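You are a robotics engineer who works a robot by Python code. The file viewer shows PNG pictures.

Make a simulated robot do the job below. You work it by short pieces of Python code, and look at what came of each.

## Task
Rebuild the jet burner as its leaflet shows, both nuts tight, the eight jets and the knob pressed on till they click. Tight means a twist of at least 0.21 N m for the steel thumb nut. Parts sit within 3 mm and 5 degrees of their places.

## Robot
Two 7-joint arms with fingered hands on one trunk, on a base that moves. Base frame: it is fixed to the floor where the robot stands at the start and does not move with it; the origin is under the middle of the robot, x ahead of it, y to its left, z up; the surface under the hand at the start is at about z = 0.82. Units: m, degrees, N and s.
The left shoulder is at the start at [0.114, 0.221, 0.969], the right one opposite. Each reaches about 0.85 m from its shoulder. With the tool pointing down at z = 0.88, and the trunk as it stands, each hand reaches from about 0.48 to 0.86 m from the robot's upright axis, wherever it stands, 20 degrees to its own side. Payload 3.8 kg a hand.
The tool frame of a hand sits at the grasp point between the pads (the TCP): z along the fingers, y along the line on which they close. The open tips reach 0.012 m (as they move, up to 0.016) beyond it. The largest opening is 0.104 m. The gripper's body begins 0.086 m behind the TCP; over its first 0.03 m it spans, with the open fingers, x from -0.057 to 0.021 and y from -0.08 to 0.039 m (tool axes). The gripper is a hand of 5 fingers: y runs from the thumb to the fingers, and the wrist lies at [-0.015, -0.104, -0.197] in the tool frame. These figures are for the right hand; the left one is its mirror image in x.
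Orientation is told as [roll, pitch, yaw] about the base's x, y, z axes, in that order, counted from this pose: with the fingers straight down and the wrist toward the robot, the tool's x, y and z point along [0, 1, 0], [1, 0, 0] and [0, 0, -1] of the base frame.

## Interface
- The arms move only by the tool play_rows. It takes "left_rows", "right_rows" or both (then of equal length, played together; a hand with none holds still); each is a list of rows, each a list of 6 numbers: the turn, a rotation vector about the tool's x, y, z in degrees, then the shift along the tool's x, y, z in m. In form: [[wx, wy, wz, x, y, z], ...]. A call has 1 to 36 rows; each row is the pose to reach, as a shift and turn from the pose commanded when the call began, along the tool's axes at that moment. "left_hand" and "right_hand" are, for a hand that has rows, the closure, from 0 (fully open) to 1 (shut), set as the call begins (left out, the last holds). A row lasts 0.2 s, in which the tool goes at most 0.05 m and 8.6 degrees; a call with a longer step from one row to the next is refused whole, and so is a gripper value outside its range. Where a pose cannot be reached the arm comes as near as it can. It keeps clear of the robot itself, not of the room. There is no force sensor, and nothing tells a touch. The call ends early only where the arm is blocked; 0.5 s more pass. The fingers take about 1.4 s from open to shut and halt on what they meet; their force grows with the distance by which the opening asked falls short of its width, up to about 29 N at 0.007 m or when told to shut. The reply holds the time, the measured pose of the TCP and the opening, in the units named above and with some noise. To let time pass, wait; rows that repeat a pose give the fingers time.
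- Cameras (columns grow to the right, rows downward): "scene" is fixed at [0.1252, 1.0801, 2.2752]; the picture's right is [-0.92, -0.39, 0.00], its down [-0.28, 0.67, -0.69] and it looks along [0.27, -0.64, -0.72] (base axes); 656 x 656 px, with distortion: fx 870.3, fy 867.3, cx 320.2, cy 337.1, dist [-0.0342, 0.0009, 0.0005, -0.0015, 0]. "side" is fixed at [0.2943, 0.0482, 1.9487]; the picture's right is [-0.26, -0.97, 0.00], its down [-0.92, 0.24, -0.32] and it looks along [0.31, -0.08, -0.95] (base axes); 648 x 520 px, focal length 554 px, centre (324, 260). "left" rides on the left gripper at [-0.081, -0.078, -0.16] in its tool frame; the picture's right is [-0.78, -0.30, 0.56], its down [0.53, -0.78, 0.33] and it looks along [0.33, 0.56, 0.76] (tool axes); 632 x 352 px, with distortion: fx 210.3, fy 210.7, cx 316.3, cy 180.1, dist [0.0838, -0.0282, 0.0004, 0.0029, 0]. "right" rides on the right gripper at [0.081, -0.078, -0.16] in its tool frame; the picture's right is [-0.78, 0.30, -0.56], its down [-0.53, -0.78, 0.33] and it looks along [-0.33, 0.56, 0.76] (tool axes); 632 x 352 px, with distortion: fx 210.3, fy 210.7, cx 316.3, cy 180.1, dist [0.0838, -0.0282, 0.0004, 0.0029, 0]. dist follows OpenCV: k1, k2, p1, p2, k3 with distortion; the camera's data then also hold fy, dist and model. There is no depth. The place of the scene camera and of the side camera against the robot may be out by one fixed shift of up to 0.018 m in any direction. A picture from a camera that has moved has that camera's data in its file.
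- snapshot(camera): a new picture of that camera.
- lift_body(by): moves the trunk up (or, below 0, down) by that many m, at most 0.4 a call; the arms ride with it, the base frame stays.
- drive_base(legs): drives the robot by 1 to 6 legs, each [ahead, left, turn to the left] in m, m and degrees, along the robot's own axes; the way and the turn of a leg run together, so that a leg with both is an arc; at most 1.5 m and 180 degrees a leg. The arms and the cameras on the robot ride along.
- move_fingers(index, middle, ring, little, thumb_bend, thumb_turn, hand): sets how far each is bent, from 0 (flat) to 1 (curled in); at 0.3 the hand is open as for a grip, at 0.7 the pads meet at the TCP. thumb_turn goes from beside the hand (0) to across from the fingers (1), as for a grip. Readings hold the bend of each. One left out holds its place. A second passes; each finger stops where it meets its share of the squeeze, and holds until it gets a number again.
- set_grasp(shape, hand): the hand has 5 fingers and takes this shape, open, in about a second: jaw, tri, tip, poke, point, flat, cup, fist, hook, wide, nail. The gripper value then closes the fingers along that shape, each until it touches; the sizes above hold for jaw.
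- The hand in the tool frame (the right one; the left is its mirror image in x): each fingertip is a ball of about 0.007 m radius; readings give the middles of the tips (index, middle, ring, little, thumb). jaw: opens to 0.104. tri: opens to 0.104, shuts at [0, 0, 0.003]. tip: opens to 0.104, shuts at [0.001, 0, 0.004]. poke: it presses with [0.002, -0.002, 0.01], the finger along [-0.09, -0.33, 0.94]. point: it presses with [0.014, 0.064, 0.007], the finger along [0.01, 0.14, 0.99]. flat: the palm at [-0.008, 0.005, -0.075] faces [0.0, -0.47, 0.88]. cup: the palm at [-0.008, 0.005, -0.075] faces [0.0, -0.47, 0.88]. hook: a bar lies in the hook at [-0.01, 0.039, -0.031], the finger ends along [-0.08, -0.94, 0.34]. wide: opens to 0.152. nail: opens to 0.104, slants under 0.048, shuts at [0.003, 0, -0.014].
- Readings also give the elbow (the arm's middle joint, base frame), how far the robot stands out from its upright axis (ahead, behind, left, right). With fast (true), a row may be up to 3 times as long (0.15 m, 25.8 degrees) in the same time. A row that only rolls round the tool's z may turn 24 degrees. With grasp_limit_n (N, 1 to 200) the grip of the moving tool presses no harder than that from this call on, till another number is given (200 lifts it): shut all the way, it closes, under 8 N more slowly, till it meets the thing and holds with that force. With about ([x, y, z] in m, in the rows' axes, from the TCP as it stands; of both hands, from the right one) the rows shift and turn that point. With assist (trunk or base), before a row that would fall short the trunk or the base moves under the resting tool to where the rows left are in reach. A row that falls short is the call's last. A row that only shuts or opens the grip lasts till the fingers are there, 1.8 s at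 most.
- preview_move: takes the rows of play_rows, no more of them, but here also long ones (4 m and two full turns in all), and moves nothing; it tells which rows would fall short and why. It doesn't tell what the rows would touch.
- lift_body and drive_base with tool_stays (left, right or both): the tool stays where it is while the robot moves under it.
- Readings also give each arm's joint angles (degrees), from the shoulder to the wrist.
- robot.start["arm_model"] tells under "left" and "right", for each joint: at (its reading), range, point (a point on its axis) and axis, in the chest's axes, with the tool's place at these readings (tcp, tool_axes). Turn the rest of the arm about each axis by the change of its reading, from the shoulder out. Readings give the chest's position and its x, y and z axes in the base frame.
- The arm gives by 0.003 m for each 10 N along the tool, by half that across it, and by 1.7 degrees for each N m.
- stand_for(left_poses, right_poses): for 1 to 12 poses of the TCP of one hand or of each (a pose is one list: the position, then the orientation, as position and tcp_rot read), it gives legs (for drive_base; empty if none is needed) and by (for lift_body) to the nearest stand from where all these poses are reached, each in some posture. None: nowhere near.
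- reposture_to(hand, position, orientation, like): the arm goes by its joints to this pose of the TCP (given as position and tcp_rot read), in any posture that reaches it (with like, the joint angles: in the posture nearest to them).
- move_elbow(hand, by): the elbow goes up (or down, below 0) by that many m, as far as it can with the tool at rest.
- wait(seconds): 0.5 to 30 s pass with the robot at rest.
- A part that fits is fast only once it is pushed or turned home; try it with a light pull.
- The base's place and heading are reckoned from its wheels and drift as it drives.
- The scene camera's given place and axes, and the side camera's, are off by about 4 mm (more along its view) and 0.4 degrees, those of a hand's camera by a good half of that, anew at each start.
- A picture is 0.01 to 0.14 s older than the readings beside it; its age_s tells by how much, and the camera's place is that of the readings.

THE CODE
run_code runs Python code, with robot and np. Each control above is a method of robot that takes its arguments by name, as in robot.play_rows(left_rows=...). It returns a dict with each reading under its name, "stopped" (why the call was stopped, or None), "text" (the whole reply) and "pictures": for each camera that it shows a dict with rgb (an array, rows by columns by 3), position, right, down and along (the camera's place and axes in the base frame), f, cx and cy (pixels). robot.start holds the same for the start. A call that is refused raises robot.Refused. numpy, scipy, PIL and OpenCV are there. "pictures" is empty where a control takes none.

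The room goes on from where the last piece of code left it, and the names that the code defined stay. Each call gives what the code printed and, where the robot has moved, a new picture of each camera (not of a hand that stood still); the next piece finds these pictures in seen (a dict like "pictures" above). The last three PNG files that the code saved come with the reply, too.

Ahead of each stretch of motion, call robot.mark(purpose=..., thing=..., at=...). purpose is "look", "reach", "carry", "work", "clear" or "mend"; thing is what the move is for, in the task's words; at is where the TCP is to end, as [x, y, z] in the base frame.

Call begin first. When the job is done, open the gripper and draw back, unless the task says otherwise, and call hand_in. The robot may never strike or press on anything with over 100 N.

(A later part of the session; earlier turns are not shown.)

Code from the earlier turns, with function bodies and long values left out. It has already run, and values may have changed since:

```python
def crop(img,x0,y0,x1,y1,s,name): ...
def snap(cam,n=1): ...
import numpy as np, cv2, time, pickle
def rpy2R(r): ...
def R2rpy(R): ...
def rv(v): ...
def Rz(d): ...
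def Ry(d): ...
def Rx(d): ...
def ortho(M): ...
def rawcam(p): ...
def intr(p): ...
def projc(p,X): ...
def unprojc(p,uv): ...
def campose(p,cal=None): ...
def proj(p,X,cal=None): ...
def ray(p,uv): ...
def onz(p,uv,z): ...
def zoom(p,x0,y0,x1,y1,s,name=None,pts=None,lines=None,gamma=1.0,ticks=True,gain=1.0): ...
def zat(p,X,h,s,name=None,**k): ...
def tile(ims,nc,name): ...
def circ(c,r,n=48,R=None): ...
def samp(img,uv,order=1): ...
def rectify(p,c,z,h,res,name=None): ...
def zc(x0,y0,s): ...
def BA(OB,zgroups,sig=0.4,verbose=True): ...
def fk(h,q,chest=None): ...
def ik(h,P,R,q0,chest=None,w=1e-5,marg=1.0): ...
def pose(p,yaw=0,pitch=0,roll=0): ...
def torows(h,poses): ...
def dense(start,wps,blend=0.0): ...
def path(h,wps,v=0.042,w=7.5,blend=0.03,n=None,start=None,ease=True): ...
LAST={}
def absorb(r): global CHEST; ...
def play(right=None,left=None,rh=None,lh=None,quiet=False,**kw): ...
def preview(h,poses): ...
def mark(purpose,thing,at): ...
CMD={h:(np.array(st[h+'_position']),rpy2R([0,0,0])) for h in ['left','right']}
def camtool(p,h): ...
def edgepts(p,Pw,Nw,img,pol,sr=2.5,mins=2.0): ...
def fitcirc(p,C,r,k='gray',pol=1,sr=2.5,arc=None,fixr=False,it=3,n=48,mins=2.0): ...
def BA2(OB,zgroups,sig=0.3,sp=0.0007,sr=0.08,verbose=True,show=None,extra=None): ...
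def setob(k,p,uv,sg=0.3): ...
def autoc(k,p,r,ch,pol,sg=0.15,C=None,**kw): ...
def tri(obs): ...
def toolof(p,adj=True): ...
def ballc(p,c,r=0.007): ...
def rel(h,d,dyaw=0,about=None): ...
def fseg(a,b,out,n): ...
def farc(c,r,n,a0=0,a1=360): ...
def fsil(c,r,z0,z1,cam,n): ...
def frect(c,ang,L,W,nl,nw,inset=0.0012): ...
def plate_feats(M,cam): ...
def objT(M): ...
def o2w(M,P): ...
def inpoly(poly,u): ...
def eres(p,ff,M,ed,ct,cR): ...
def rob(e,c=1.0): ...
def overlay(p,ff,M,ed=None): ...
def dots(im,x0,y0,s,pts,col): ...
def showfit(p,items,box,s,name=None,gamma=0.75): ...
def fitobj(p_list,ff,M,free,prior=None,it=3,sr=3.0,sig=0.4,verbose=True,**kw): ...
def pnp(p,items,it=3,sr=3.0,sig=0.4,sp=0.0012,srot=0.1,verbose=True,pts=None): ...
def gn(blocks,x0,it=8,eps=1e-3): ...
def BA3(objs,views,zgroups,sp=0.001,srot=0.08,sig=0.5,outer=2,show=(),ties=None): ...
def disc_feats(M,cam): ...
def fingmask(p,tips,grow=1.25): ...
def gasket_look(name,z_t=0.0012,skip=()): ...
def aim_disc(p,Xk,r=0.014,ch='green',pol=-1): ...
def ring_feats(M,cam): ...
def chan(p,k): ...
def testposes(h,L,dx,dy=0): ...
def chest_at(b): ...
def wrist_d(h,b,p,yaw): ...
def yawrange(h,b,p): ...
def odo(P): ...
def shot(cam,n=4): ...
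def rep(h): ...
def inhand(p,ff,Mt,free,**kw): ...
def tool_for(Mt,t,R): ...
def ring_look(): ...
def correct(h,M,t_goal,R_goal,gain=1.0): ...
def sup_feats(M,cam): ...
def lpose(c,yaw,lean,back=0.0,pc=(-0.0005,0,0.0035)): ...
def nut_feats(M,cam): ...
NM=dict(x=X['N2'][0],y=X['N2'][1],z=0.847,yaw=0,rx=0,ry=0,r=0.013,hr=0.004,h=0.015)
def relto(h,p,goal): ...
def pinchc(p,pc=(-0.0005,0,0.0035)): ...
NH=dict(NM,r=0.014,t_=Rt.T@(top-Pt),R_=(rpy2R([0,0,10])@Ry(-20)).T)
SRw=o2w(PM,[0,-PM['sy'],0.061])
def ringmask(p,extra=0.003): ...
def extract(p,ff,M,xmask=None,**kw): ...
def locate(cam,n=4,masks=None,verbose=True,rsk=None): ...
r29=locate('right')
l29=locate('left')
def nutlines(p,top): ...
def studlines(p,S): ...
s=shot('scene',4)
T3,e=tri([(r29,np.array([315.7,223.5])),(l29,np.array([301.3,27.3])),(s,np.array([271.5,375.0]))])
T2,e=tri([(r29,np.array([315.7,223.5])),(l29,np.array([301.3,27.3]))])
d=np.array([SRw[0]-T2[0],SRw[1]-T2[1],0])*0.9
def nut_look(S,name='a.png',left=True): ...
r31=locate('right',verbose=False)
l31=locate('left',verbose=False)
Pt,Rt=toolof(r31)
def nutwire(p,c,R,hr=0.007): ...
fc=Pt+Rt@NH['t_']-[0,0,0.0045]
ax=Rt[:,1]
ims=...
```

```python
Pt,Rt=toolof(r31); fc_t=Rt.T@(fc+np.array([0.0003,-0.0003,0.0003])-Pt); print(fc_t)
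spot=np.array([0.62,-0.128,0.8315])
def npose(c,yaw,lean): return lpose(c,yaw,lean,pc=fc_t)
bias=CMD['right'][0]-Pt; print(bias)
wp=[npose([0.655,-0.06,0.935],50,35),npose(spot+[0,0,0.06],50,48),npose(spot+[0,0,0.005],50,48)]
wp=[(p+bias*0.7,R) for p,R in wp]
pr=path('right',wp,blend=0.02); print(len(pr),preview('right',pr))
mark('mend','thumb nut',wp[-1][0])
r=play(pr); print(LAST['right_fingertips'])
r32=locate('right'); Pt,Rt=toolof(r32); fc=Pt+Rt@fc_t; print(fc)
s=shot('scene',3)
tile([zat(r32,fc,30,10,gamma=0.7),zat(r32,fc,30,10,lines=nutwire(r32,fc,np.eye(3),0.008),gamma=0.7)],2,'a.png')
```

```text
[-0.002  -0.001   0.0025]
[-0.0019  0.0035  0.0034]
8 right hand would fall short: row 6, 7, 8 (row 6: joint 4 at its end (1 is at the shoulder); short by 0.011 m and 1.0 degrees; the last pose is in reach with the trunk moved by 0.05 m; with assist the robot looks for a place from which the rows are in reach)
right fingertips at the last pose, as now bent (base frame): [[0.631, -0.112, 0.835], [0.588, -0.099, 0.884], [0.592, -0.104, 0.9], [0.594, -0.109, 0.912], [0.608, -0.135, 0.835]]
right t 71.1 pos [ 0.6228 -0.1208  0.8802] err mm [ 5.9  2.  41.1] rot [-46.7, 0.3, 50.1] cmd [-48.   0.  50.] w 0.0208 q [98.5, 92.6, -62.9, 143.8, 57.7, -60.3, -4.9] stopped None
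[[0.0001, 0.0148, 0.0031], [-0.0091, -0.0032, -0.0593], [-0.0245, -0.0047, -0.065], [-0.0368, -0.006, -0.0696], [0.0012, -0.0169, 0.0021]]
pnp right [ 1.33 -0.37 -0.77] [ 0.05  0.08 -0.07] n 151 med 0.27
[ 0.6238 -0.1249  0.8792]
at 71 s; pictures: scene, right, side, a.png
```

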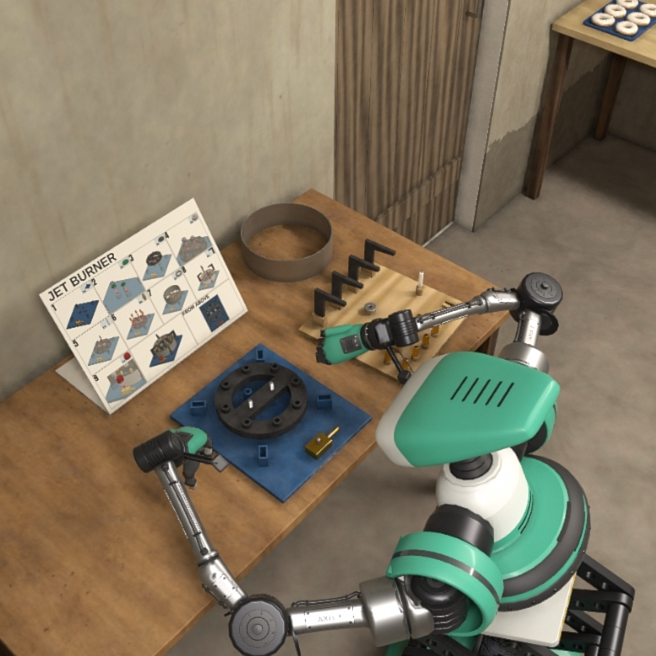

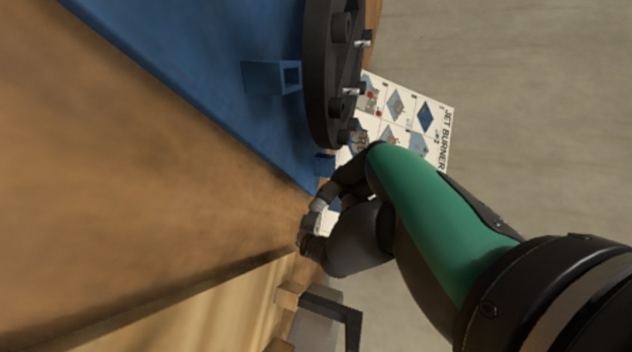

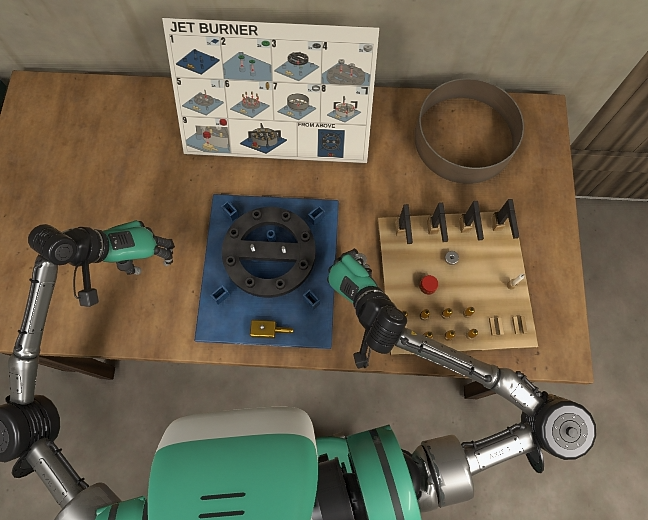

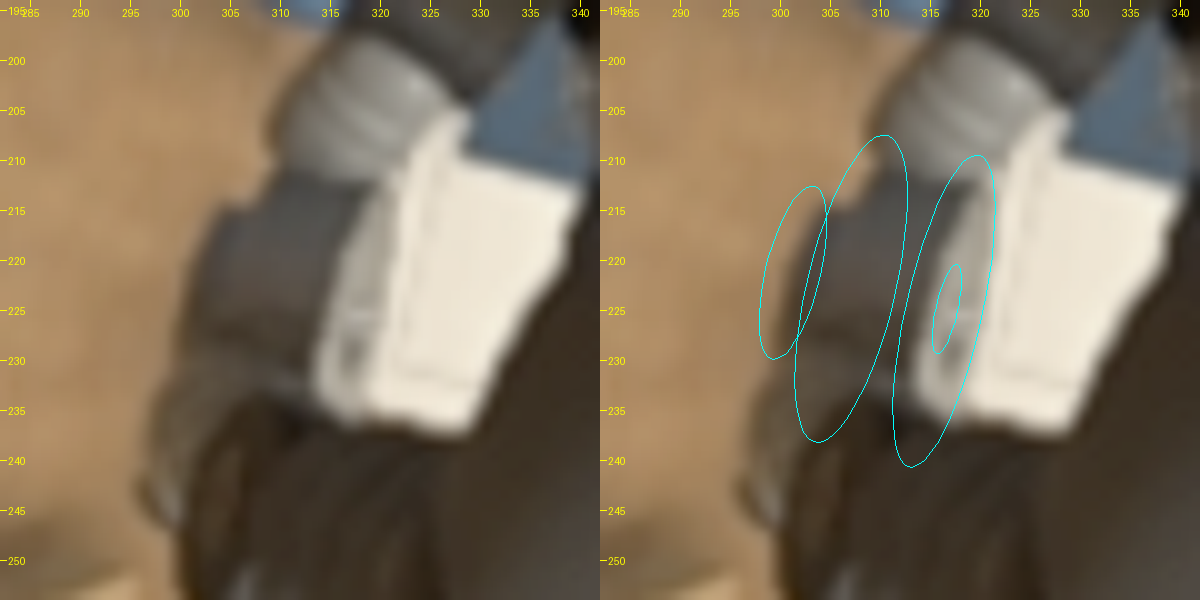

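```python
import re,ast
def cmd_readback(h,n=6):
    tips=np.array(LAST[h+'_fingertips']); rng=np.random.default_rng(0); A=[];B=[]
    for i in range(n):
        s=rng.uniform(-0.0005,0.0005,3)*(i>0)
        t=robot.preview_move(**{h+'_rows':[[0,0,0,*map(float,s)]]})['text']
        F=np.array(ast.literal_eval(re.search(r'\(base frame\): (\[\[.*\]\])',t).group(1))); A.append(tips+s); B.append(F)
    A=np.vstack(A);B=np.vstack(B); R=rpy2R(LAST[h+'_tcp_rot']); return odo((B-A@R.T).mean(0))
print(cmd_readback('right'),odo(LAST['right_position']),pr[5][0],toolof(r32)[0])
print(cmd_readback('left'),odo(LAST['left_position']),CMD['left'][0])
```

```text
[ 0.6227 -0.119   0.8822] [ 0.6228 -0.1208  0.8802] [ 0.6169 -0.1228  0.8725] [ 0.622  -0.1221  0.8794]
[0.7201 0.2806 0.8994] [0.7223 0.2812 0.8992] [0.72 0.28 0.9 ]
at 71 s; pictures: scene, side
```

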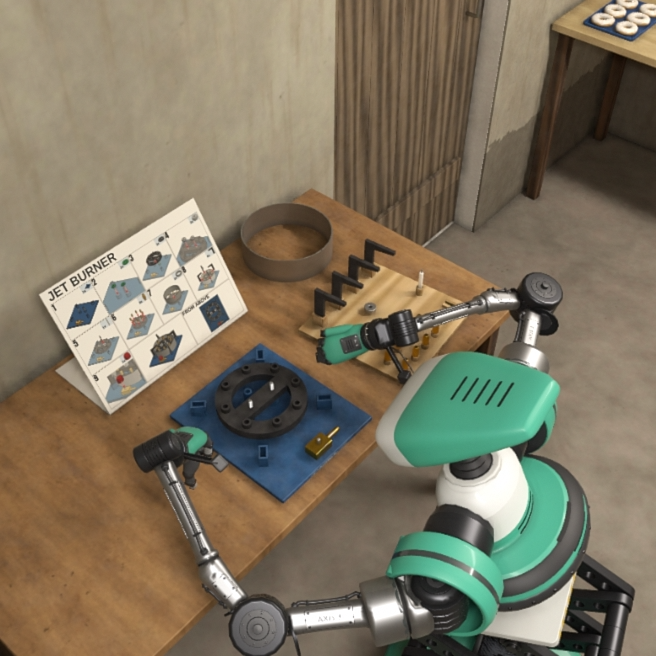

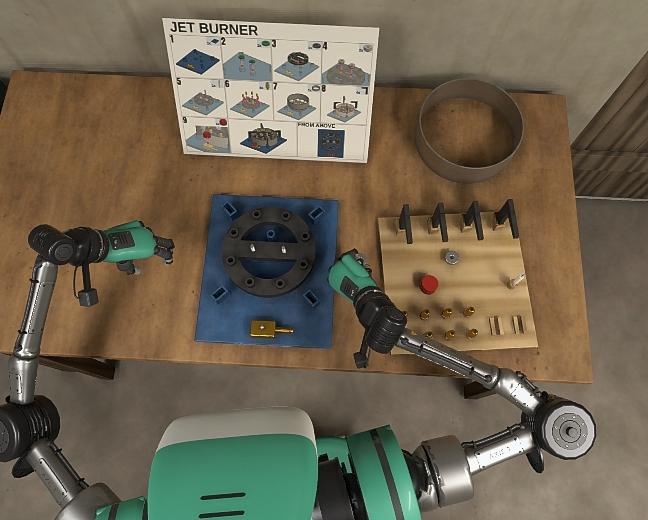

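```python
def sync(h,n=14,L=0.16):
    tips=np.array(LAST[h+'_fingertips']); rng=np.random.default_rng(1); A=[];B=[]; k=0
    for i in range(60):
        s=rng.uniform(-L,L,3)
        t=robot.preview_move(**{h+'_rows':[[0,0,0,*map(float,s)]]})['text']
        if not t.startswith('every row'): continue
        F=np.array(ast.literal_eval(re.search(r'\(base frame\): (\[\[.*\]\])',t).group(1))); A.append(tips.mean(0)+s); B.append(odo(F.mean(0))); k+=1
        if k>=n: break
    A=np.array(A);B=np.array(B); R=ortho((B-B.mean(0)).T@(A-A.mean(0))); P=B.mean(0)-R@A.mean(0)
    print('sync',h,k,P,R2rpy(R),'rms',np.std(B-A@R.T-P).round(5),'was',CMD[h][0],R2rpy(CMD[h][1])); CMD[h]=(P,R)
_play=play
def play(right=None,left=None,check=True,**kw):
    if check:
        for h,v in (('right',right),('left',left)):
            if v and (len(v)>1 or np.linalg.norm(v[0][0]-CMD[h][0])>0.003):
                t=preview(h,v)
                if not t.startswith('every row'): raise RuntimeError(t)
    return _play(right,left,**kw)
sync('right')
spot=np.array([0.668,-0.140,0.8315])
def npose(c,yaw,lean): return lpose(c,yaw,lean,pc=fc_t)
bias=CMD['right'][0]-toolof(r32)[0]; print(bias)
wp=[npose(spot+[-0.006,0.002,0.035],50,48),npose(spot+[0,0,0.004],50,48)]
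wp=[(p+bias*0.7,R) for p,R in wp]
pr=path('right',wp,v=0.025,blend=0.015); print(len(pr))
mark('mend','thumb nut',wp[-1][0])
r=play(pr); print(LAST['right_fingertips'])
r33=locate('right'); Pt,Rt=toolof(r33); fc=Pt+Rt@fc_t; print(fc)
tile([zat(r33,fc,30,10,gamma=0.7),zat(r33,fc,30,10,lines=nutwire(r33,fc,np.eye(3),0.008),gamma=0.7)],2,'a.png')
```

```text
sync right 14 [ 0.6229 -0.1189  0.8822] [-46.6512   0.1483  50.0486] rms 0.00015 was [ 0.6169 -0.1228  0.8391] [-48.   0.  50.]
[0.001  0.0032 0.0028]
5
right t 72.4 pos [ 0.6666 -0.1346  0.8384] err mm [-0.3  0.3  0.8] rot [-47.9, 0.0, 50.2] cmd [-48.   0.  50.] w 0.0208 q [91.8, 88.3, -67.4, 136.4, 46.0, -53.2, -3.7] stopped None
[[0.0001, 0.0148, 0.0031], [-0.0091, -0.0032, -0.0593], [-0.0245, -0.0047, -0.065], [-0.0368, -0.006, -0.0696], [0.0012, -0.0169, 0.0021]]
pnp right [ 0.23  0.05 -0.79] [-0.04 -0.02 -0.05] n 109 med 0.37
[ 0.6681 -0.1383  0.836 ]
at 72 s; pictures: scene, right, side, a.png
```

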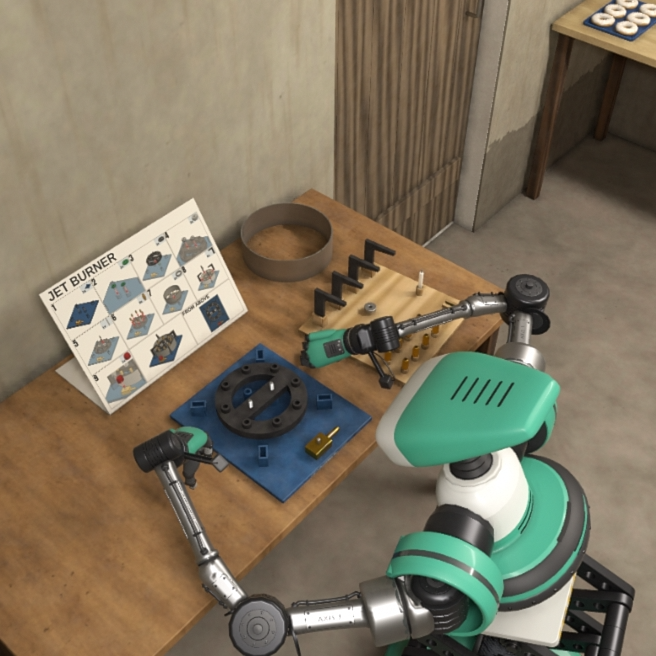

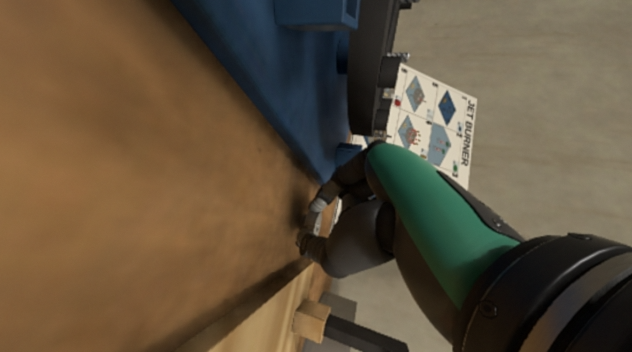

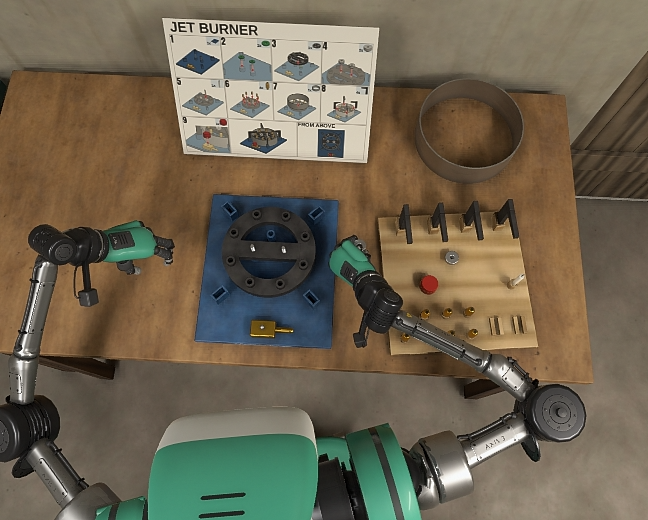

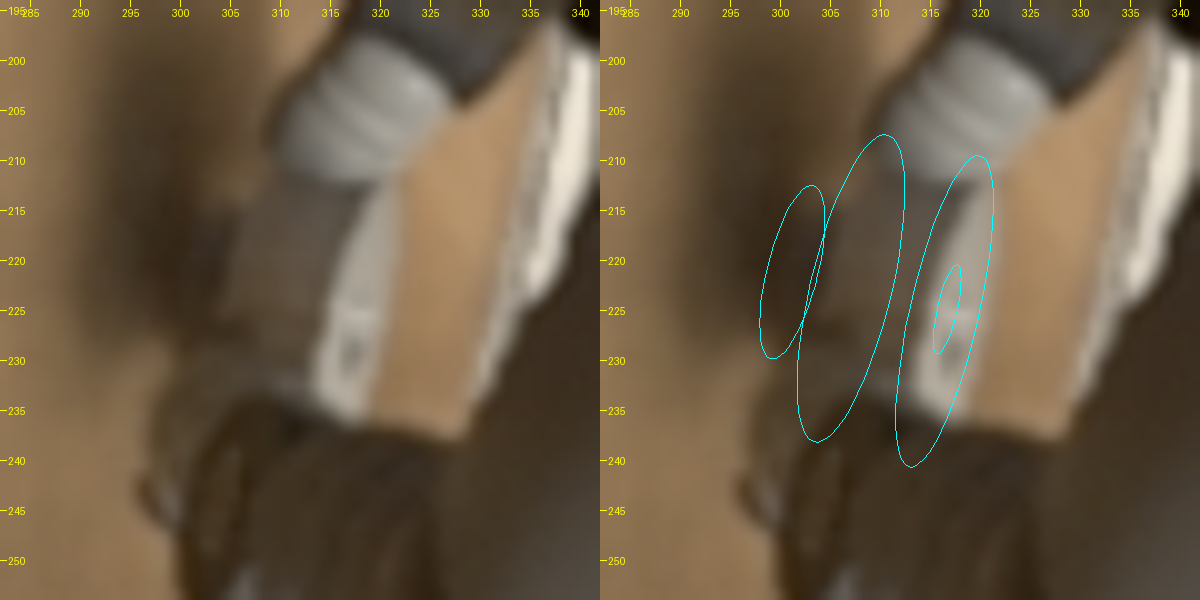

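```python
r=play([rel('right',[0,0,z]) for z in(-0.003,-0.0055)])
r=play([CMD['right']],rh=0.58)
r34=locate('right'); Pt,Rt=toolof(r34); fc=Pt+Rt@fc_t; print(fc)
tile([zat(r34,fc,30,10,gamma=0.7),zat(r34,fc,30,10,lines=nutwire(r34,fc,np.eye(3),0.008),gamma=0.7)],2,'a.png')
```

```text
right t 73.0 pos [ 0.6667 -0.1349  0.8304] err mm [-0.2  0.  -1.7] rot [-47.9, 0.0, 50.0] cmd [-48.   0.  50.] w 0.0208 q [91.0, 88.3, -67.9, 136.3, 44.5, -52.6, -2.9] stopped None
right t 74.7 pos [ 0.6667 -0.1348  0.8305] err mm [-0.2  0.1 -1.6] rot [-47.9, 0.0, 50.1] cmd [-48.   0.  50.] w 0.0433 q [91.0, 88.3, -67.9, 136.3, 44.5, -52.6, -2.9] stopped None
pnp right [-0.18  1.04 -0.8 ] [ 0.01 -0.01 -0.06] n 80 med 0.25
[ 0.6669 -0.1386  0.8298]
at 75 s; pictures: scene, right, side, a.png
```

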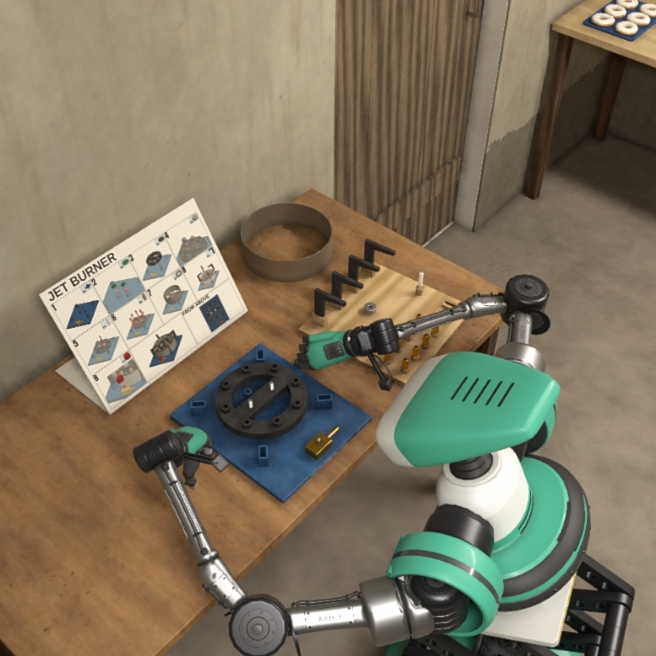

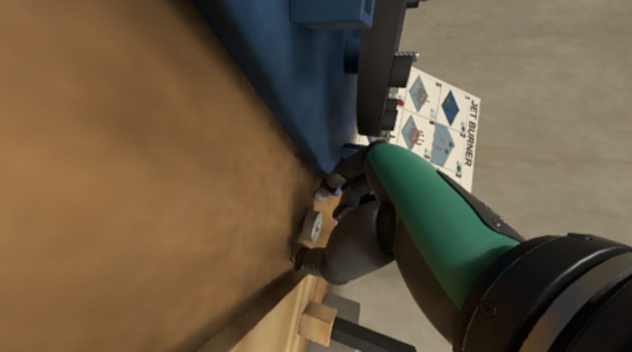

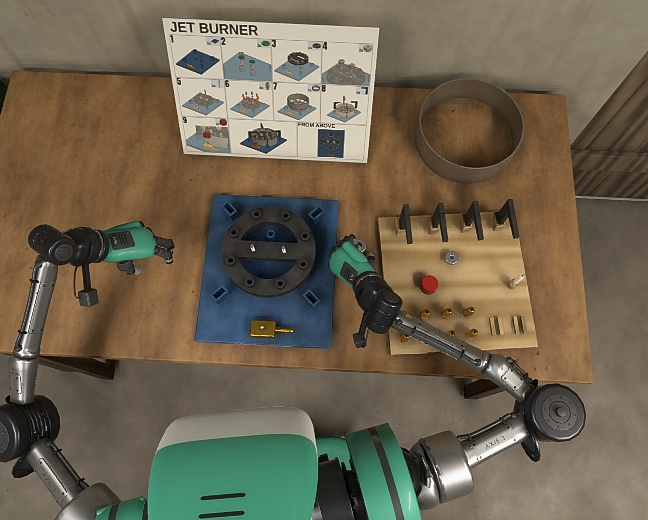

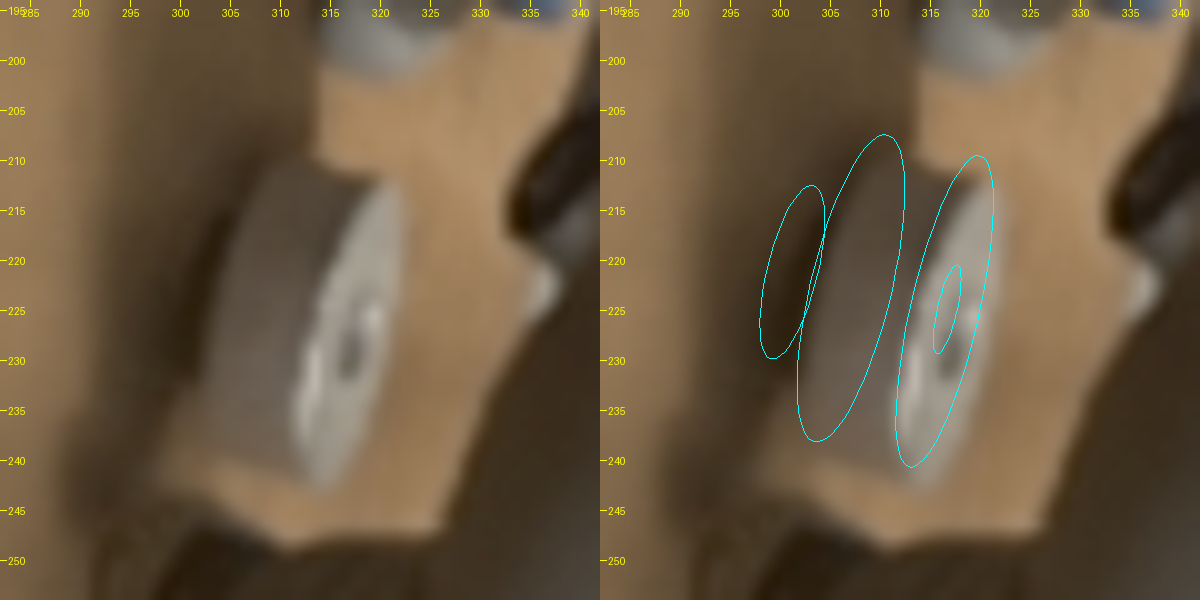

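```python
Nt=onz(r34,np.array([317.3,227.0]),0.835); Nt0=fc+[0,0,0.0045]; print(Nt,Nt0)
Nt=np.array([*(Nt0[:2]+Rt[:2,1]*-0.002),0.835])
P0,Rc=CMD['right']
wp=[(P0+[0,0,0.012]-0.012*Rc[:,2],Rc),lpose(Nt+[0,0,0.04],40,15),lpose(Nt+[0,0,0.032],35,0)]
mark('mend','thumb nut',Nt)
r=play(path('right',wp,blend=0.015))
r=absorb(robot.set_grasp(shape='tri',hand='right'))
r35=locate('right'); Pt,Rt=toolof(r35); print(Pt,CMD['right'][0]); print(LAST['right_fingertips'])
NM.update(r=0.014)
m,e=fitobj([r35],nut_feats,dict(NM,x=Nt[0],y=Nt[1],z=0.835),['x','y'],only=['far'],sr=4)
tile([zat(r35,Nt,26,12),zat(r35,Nt,26,12,lines=nutlines(r35,objT(m)[0]))],2,'a.png')
```

```text
[ 0.6673 -0.1404  0.835 ] [ 0.6669 -0.1386  0.8343]
right t 77.1 pos [ 0.6641 -0.1412  0.8699] err mm [-1.3 -1.6 -0.6] rot [-0.1, 0.3, 35.3] cmd [ 0.  0. 35.] w 0.0433 q [101.7, 78.3, -62.8, 107.7, 97.0, -70.6, -5.7] stopped None
pnp right [-0.95 -0.36 -0.87] [-0.1   0.02  0.04] n 198 med 0.13
[ 0.6632 -0.1417  0.8686] [ 0.6654 -0.1397  0.8705]
[[0.0079, 0.0556, 0.0037], [-0.0105, 0.0527, 0.0039], [-0.0253, -0.0068, -0.0546], [-0.0358, -0.0093, -0.0623], [-0.0001, -0.0591, 0.0013]]
{'x': (0.6723, 0.002), 'y': (-0.1444, 0.0011)} n 5 med 0.11
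at 79 s; pictures: scene, right, side, a.png
```

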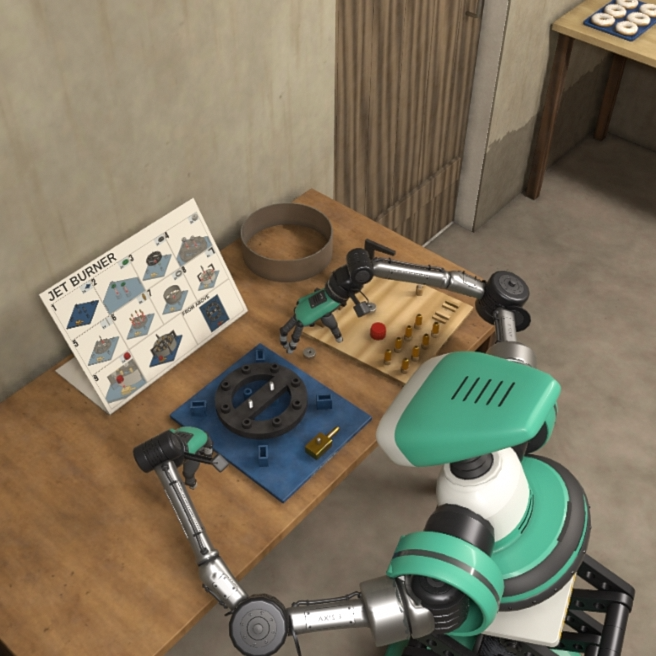

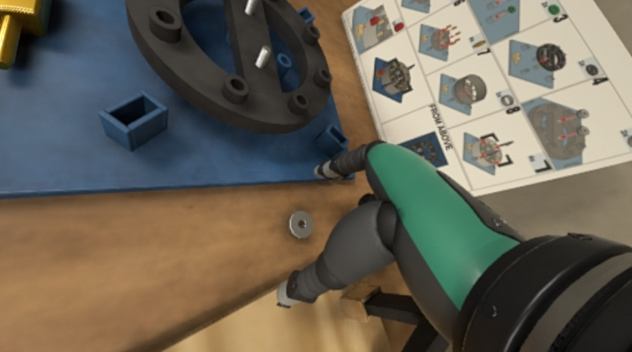

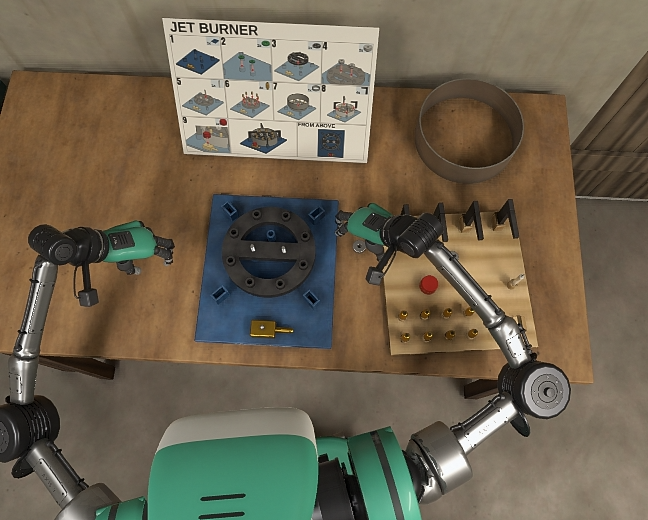

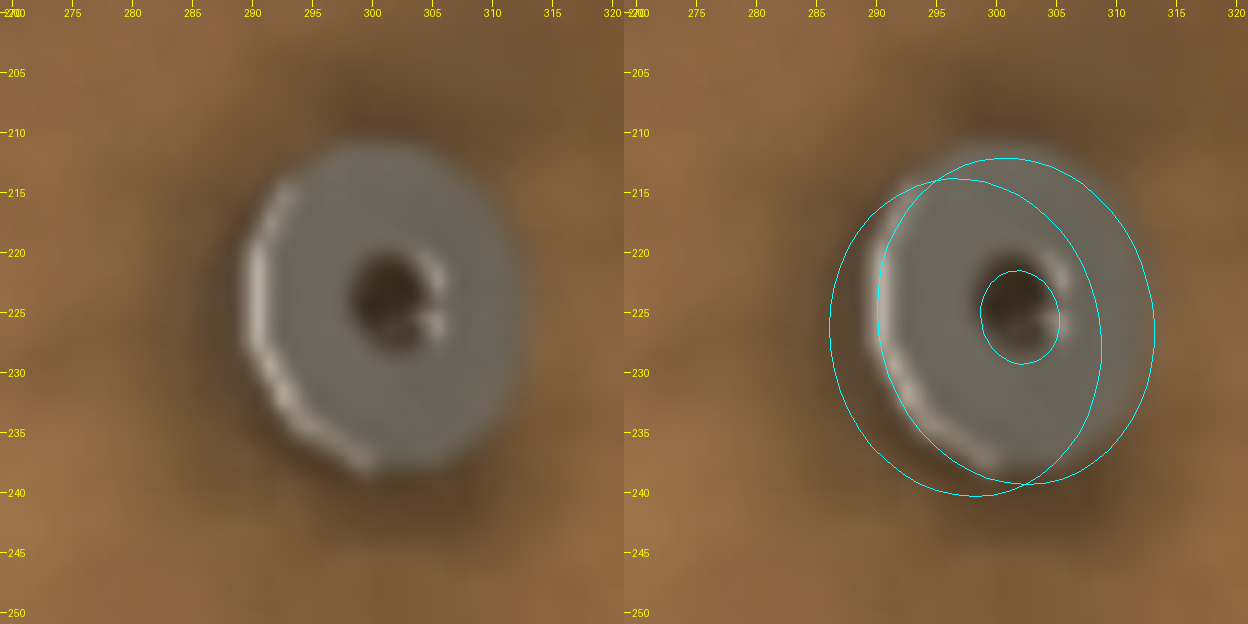

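```python
sdx=shot('side',4); scx=shot('scene',4)
N0=onz(r35,np.array([301.5,224.3]),0.835); print(N0)
tile([zat(sdx,N0,12,22,pts=proj(sdx,N0)),zat(scx,N0,12,22,pts=proj(scx,N0))],2,'a.png')
print(proj(sdx,N0),proj(scx,N0))
```

```text
[ 0.6723 -0.1431  0.835 ]
[359.5236 246.4033] [310.0051 352.16  ]
at 82 s; pictures: a.png
```

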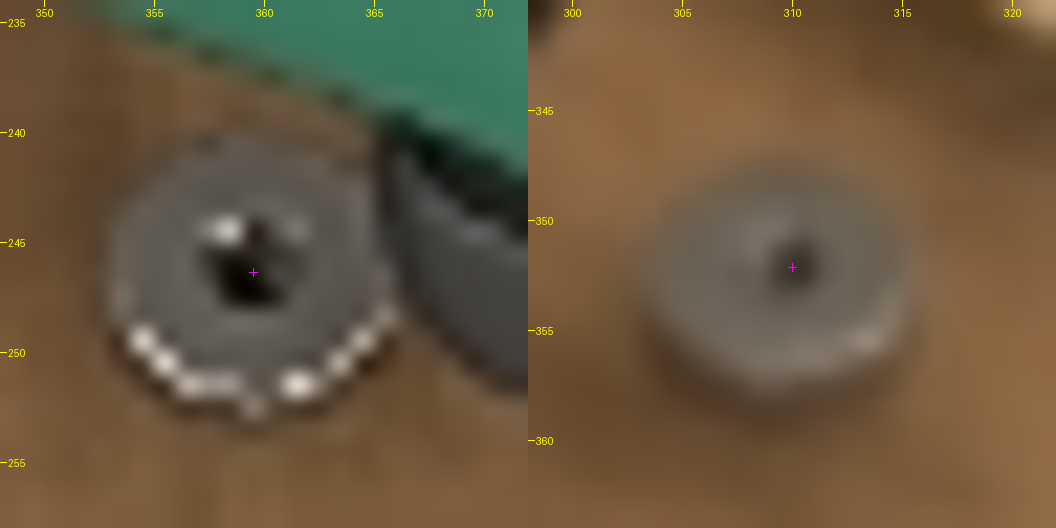

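```python
PC3=(-0.0008,0.001,0.0035)
g=relto('right',r35,lpose([N0[0],N0[1],0.8318],35,0,pc=PC3))
r=play([(g[0]+[0,0,z],g[1]) for z in(0.034,0.031,0.026,0.019,0.011,0.004,0.0)],rh=0.62); print(LAST['right_fingertips'])
r36=locate('right'); Pt,Rt=toolof(r36); print(pinchc(r36,PC3),N0)
tips=Pt+np.array(LAST['right_fingertips'])[[0,1,4]]@Rt.T
zat(r36,N0,42,11,'a.png',lines=[ballc(r36,c) for c in tips]+nutlines(r36,N0))
```

```text
right t 86.4 pos [ 0.6727 -0.1423  0.8373] err mm [-0.5 -1.2  0.1] rot [-0.2, 0.3, 35.3] cmd [ 0.  0. 35.] w 0.0385 q [97.9, 78.5, -64.2, 107.6, 95.2, -66.0, -6.9] stopped None
[[0.0078, 0.0269, 0.0031], [-0.0086, 0.0256, 0.0043], [-0.0253, -0.0068, -0.0546], [-0.0356, -0.0081, -0.0624], [-0.0002, -0.0261, 0.003]]
pnp right [-0.33  0.27 -0.58] [-0.14 -0.05 -0.07] n 155 med 0.2
[ 0.672  -0.1425  0.8315] [ 0.6723 -0.1431  0.835 ]
at 86 s; pictures: scene, right, side, a.png
```

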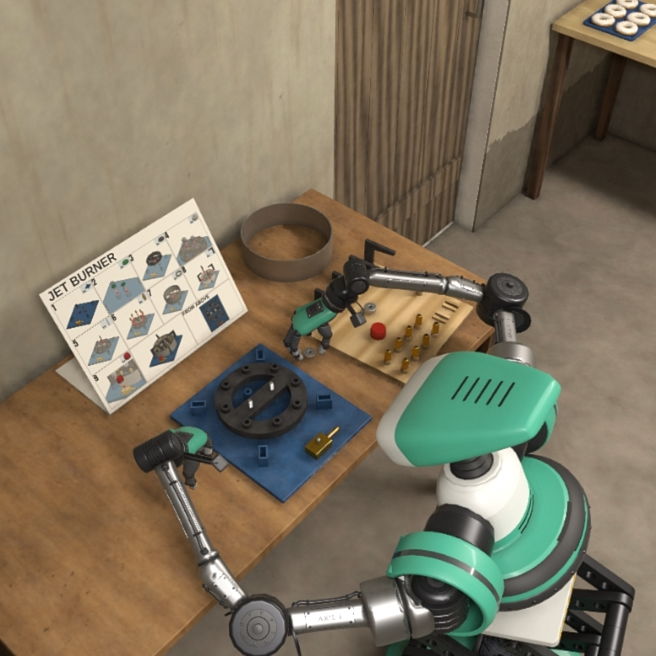

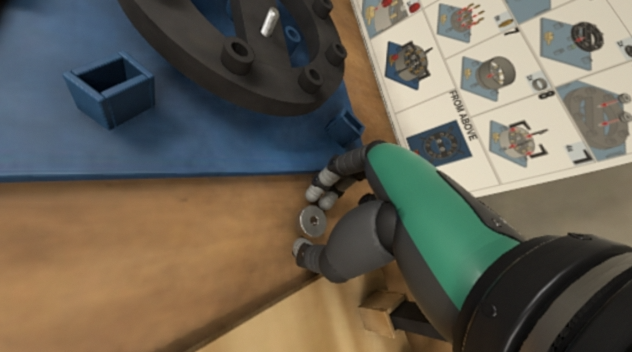

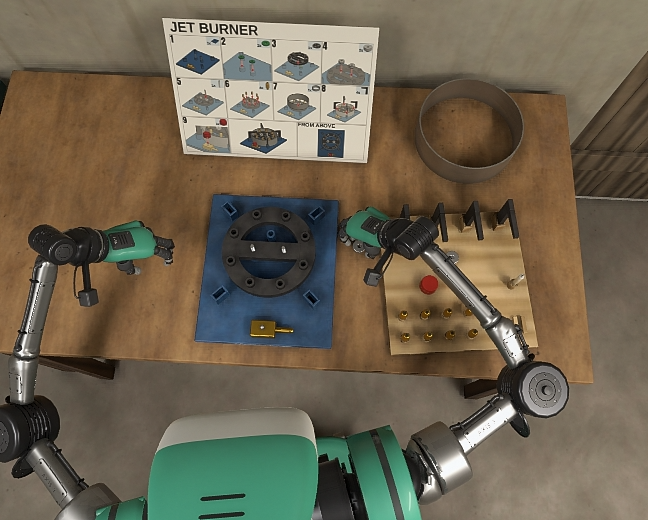

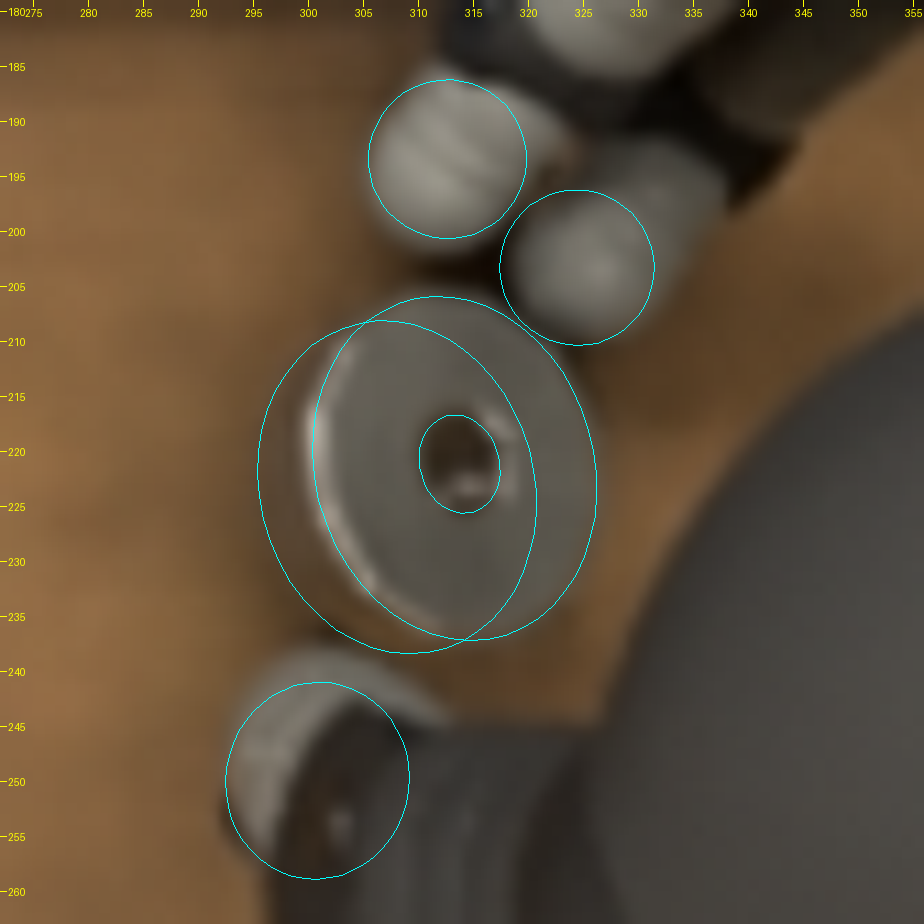

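```python
r=play([CMD['right']],rh=1.0,grasp_limit_n=15); print(LAST['right_fingertips'])
r37=locate('right'); Pt,Rt=toolof(r37)
NH=dict(NM,t_=Rt.T@(N0-Pt),R_=rpy2R([0,0,35]).T); print(NH['t_'])
im0=zat(r37,N0,30,11,lines=nutlines(r37,N0))
P0,Rc=CMD['right']; bias=np.array([0,0.0015,0.002])
wp=[(P0+[0,0,0.095],Rc),tool_for(NH,np.array([SRw[0],SRw[1],0.937])+bias,Rz(15)),tool_for(NH,np.array([SRw[0],SRw[1],0.9095])+bias,Rz(15))]
mark('carry','thumb nut',wp[-1][0])
r=play(path('right',wp,blend=0.02)); print(LAST['right_fingertips'])
r38,l38,top=nut_look(SRw,'b.png')
tile([im0,zat(r38,top,30,11,gamma=0.7),zat(l38,top-[0,0,0.008],22,15,gamma=0.7)],3,'a.png')
```

```text
right t 87.7 pos [ 0.673  -0.1423  0.8369] err mm [-0.2 -1.2 -0.3] rot [-0.2, 0.3, 35.3] cmd [ 0.  0. 35.] w 0.023 q [97.8, 78.4, -64.2, 107.5, 95.1, -66.0, -6.9] stopped None
[[0.0089, 0.0148, 0.0043], [-0.0085, 0.0168, 0.0041], [-0.0253, -0.0068, -0.0546], [-0.0356, -0.0081, -0.0624], [0.0, -0.0211, 0.0031]]
pnp right [-0.32  0.3  -0.46] [-0.13 -0.06 -0.06] n 154 med 0.19
[-0.0014  0.0005 -0.0003]
right t 89.9 pos [0.6879 0.0188 0.9119] err mm [-1.2  0.4  0.7] rot [-0.1, 0.0, 50.0] cmd [ 0.  0. 50.] w 0.0182 q [110.0, 53.1, -64.5, 101.4, 94.3, -76.9, -0.8] stopped None
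[[0.0094, 0.0144, 0.0047], [-0.0077, 0.0163, 0.004], [-0.0251, -0.0041, -0.0647], [-0.0375, -0.0058, -0.07], [0.0003, -0.0192, 0.0031]]
tool-cmd [-2.2 -1.  -0.8] nut top [0.6883 0.0169 0.9107] off [-2.2  0.5 19. ]
at 90 s; pictures: scene, right, side, b.png, a.png
```

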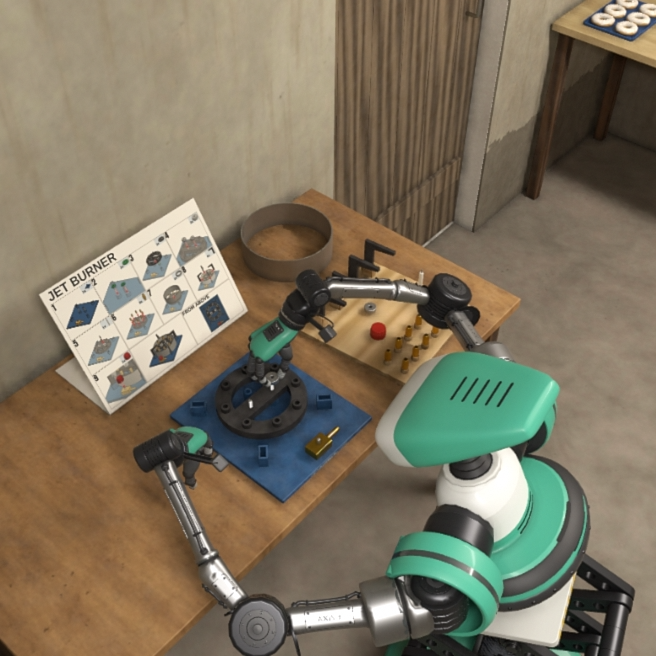

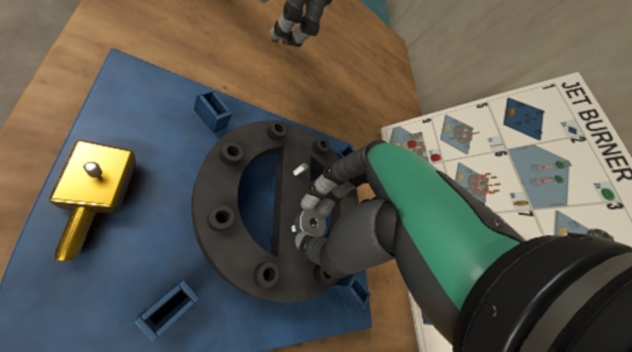

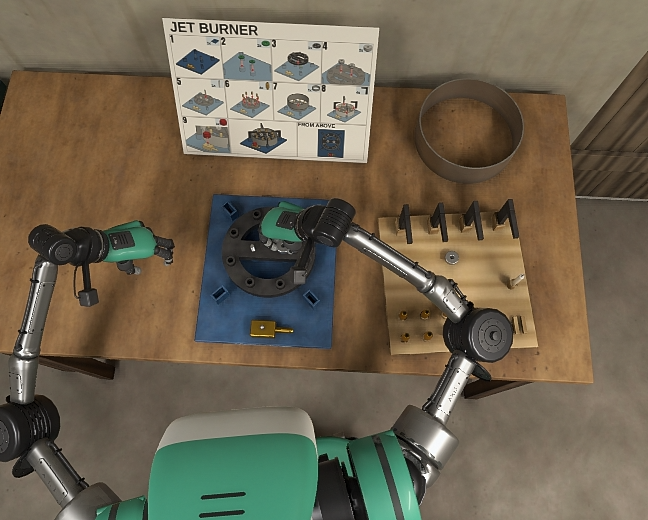

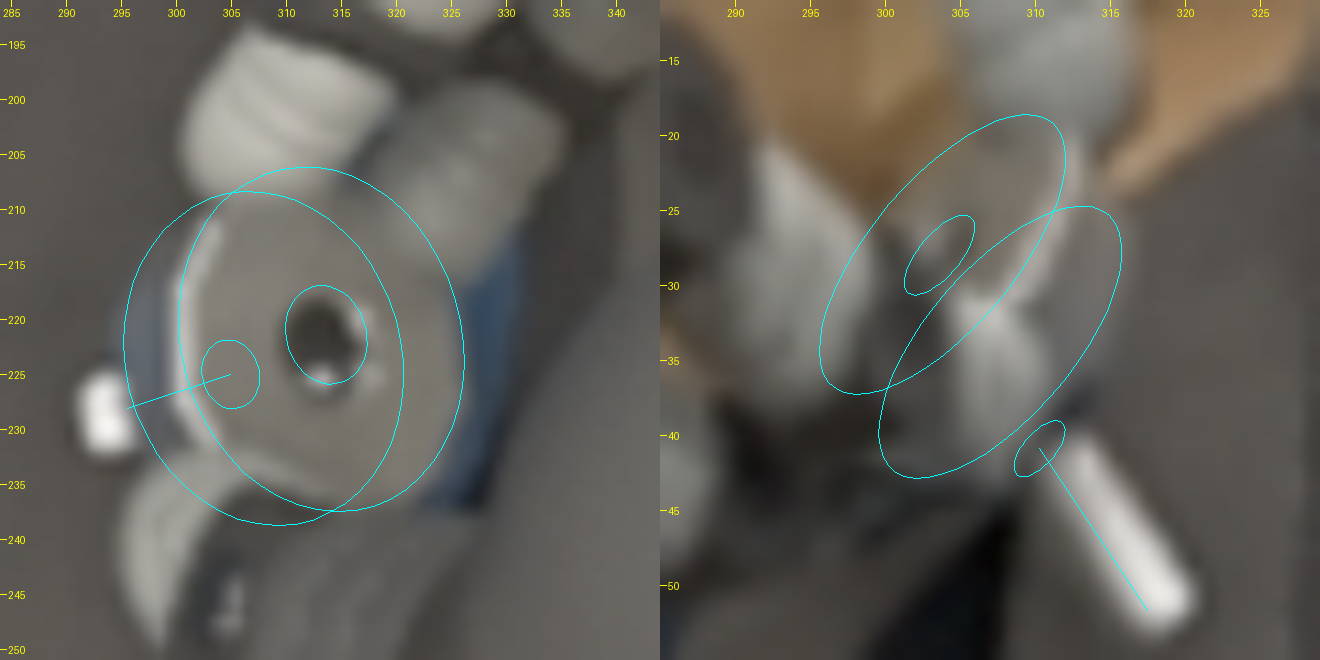

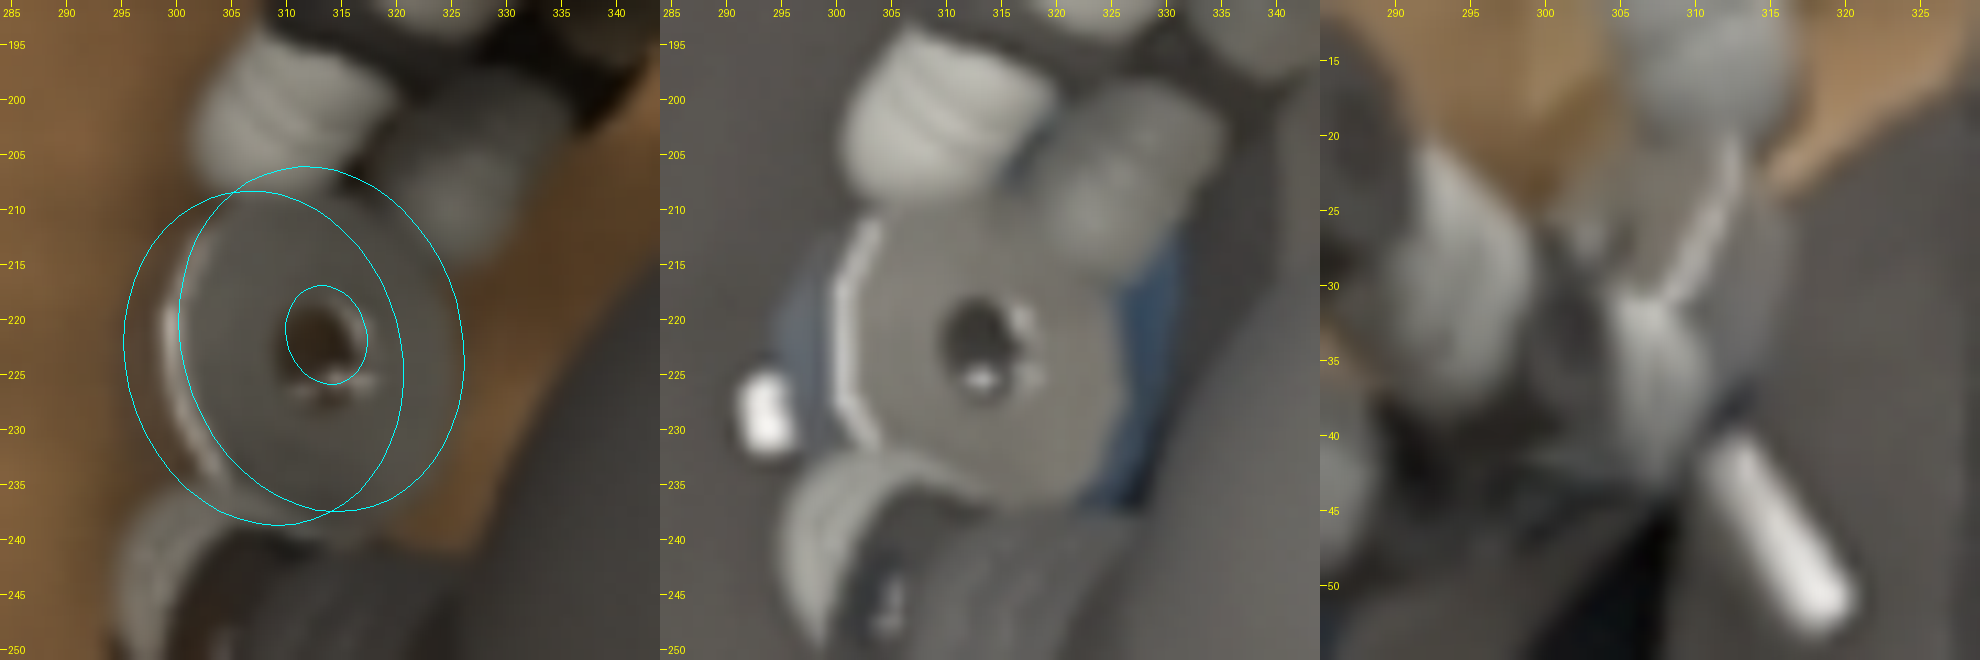

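```python
top=onz(r38,np.array([313.1,222.3]),top[2]); Pt,Rt=toolof(r38); NH['t_']=Rt.T@(top-Pt); print(top,SRw,NH['t_'])
d=np.array([SRw[0]-top[0],SRw[1]-top[1],0])*0.85
r=play([rel('right',d+[0,0,z]) for z in(-0.001,-0.003,-0.005)])
r39,l39,top=nut_look(SRw,'b.png')
```

```text
[0.6874 0.0163 0.9107] [0.6905 0.0164 0.8916] [-0.0011 -0.0005 -0.0003]
right t 90.9 pos [0.6912 0.0178 0.9063] err mm [-0.6 -0.7  0.1] rot [-0.1, 0.0, 50.0] cmd [ 0.  0. 50.] w 0.0182 q [109.4, 53.0, -64.6, 101.1, 94.0, -76.4, -1.2] stopped None
tool-cmd [-1.8 -1.3 -1.1] nut top [0.6904 0.0161 0.9054] off [-0.1 -0.3 13.8]
at 91 s; pictures: scene, right, side, b.png
```

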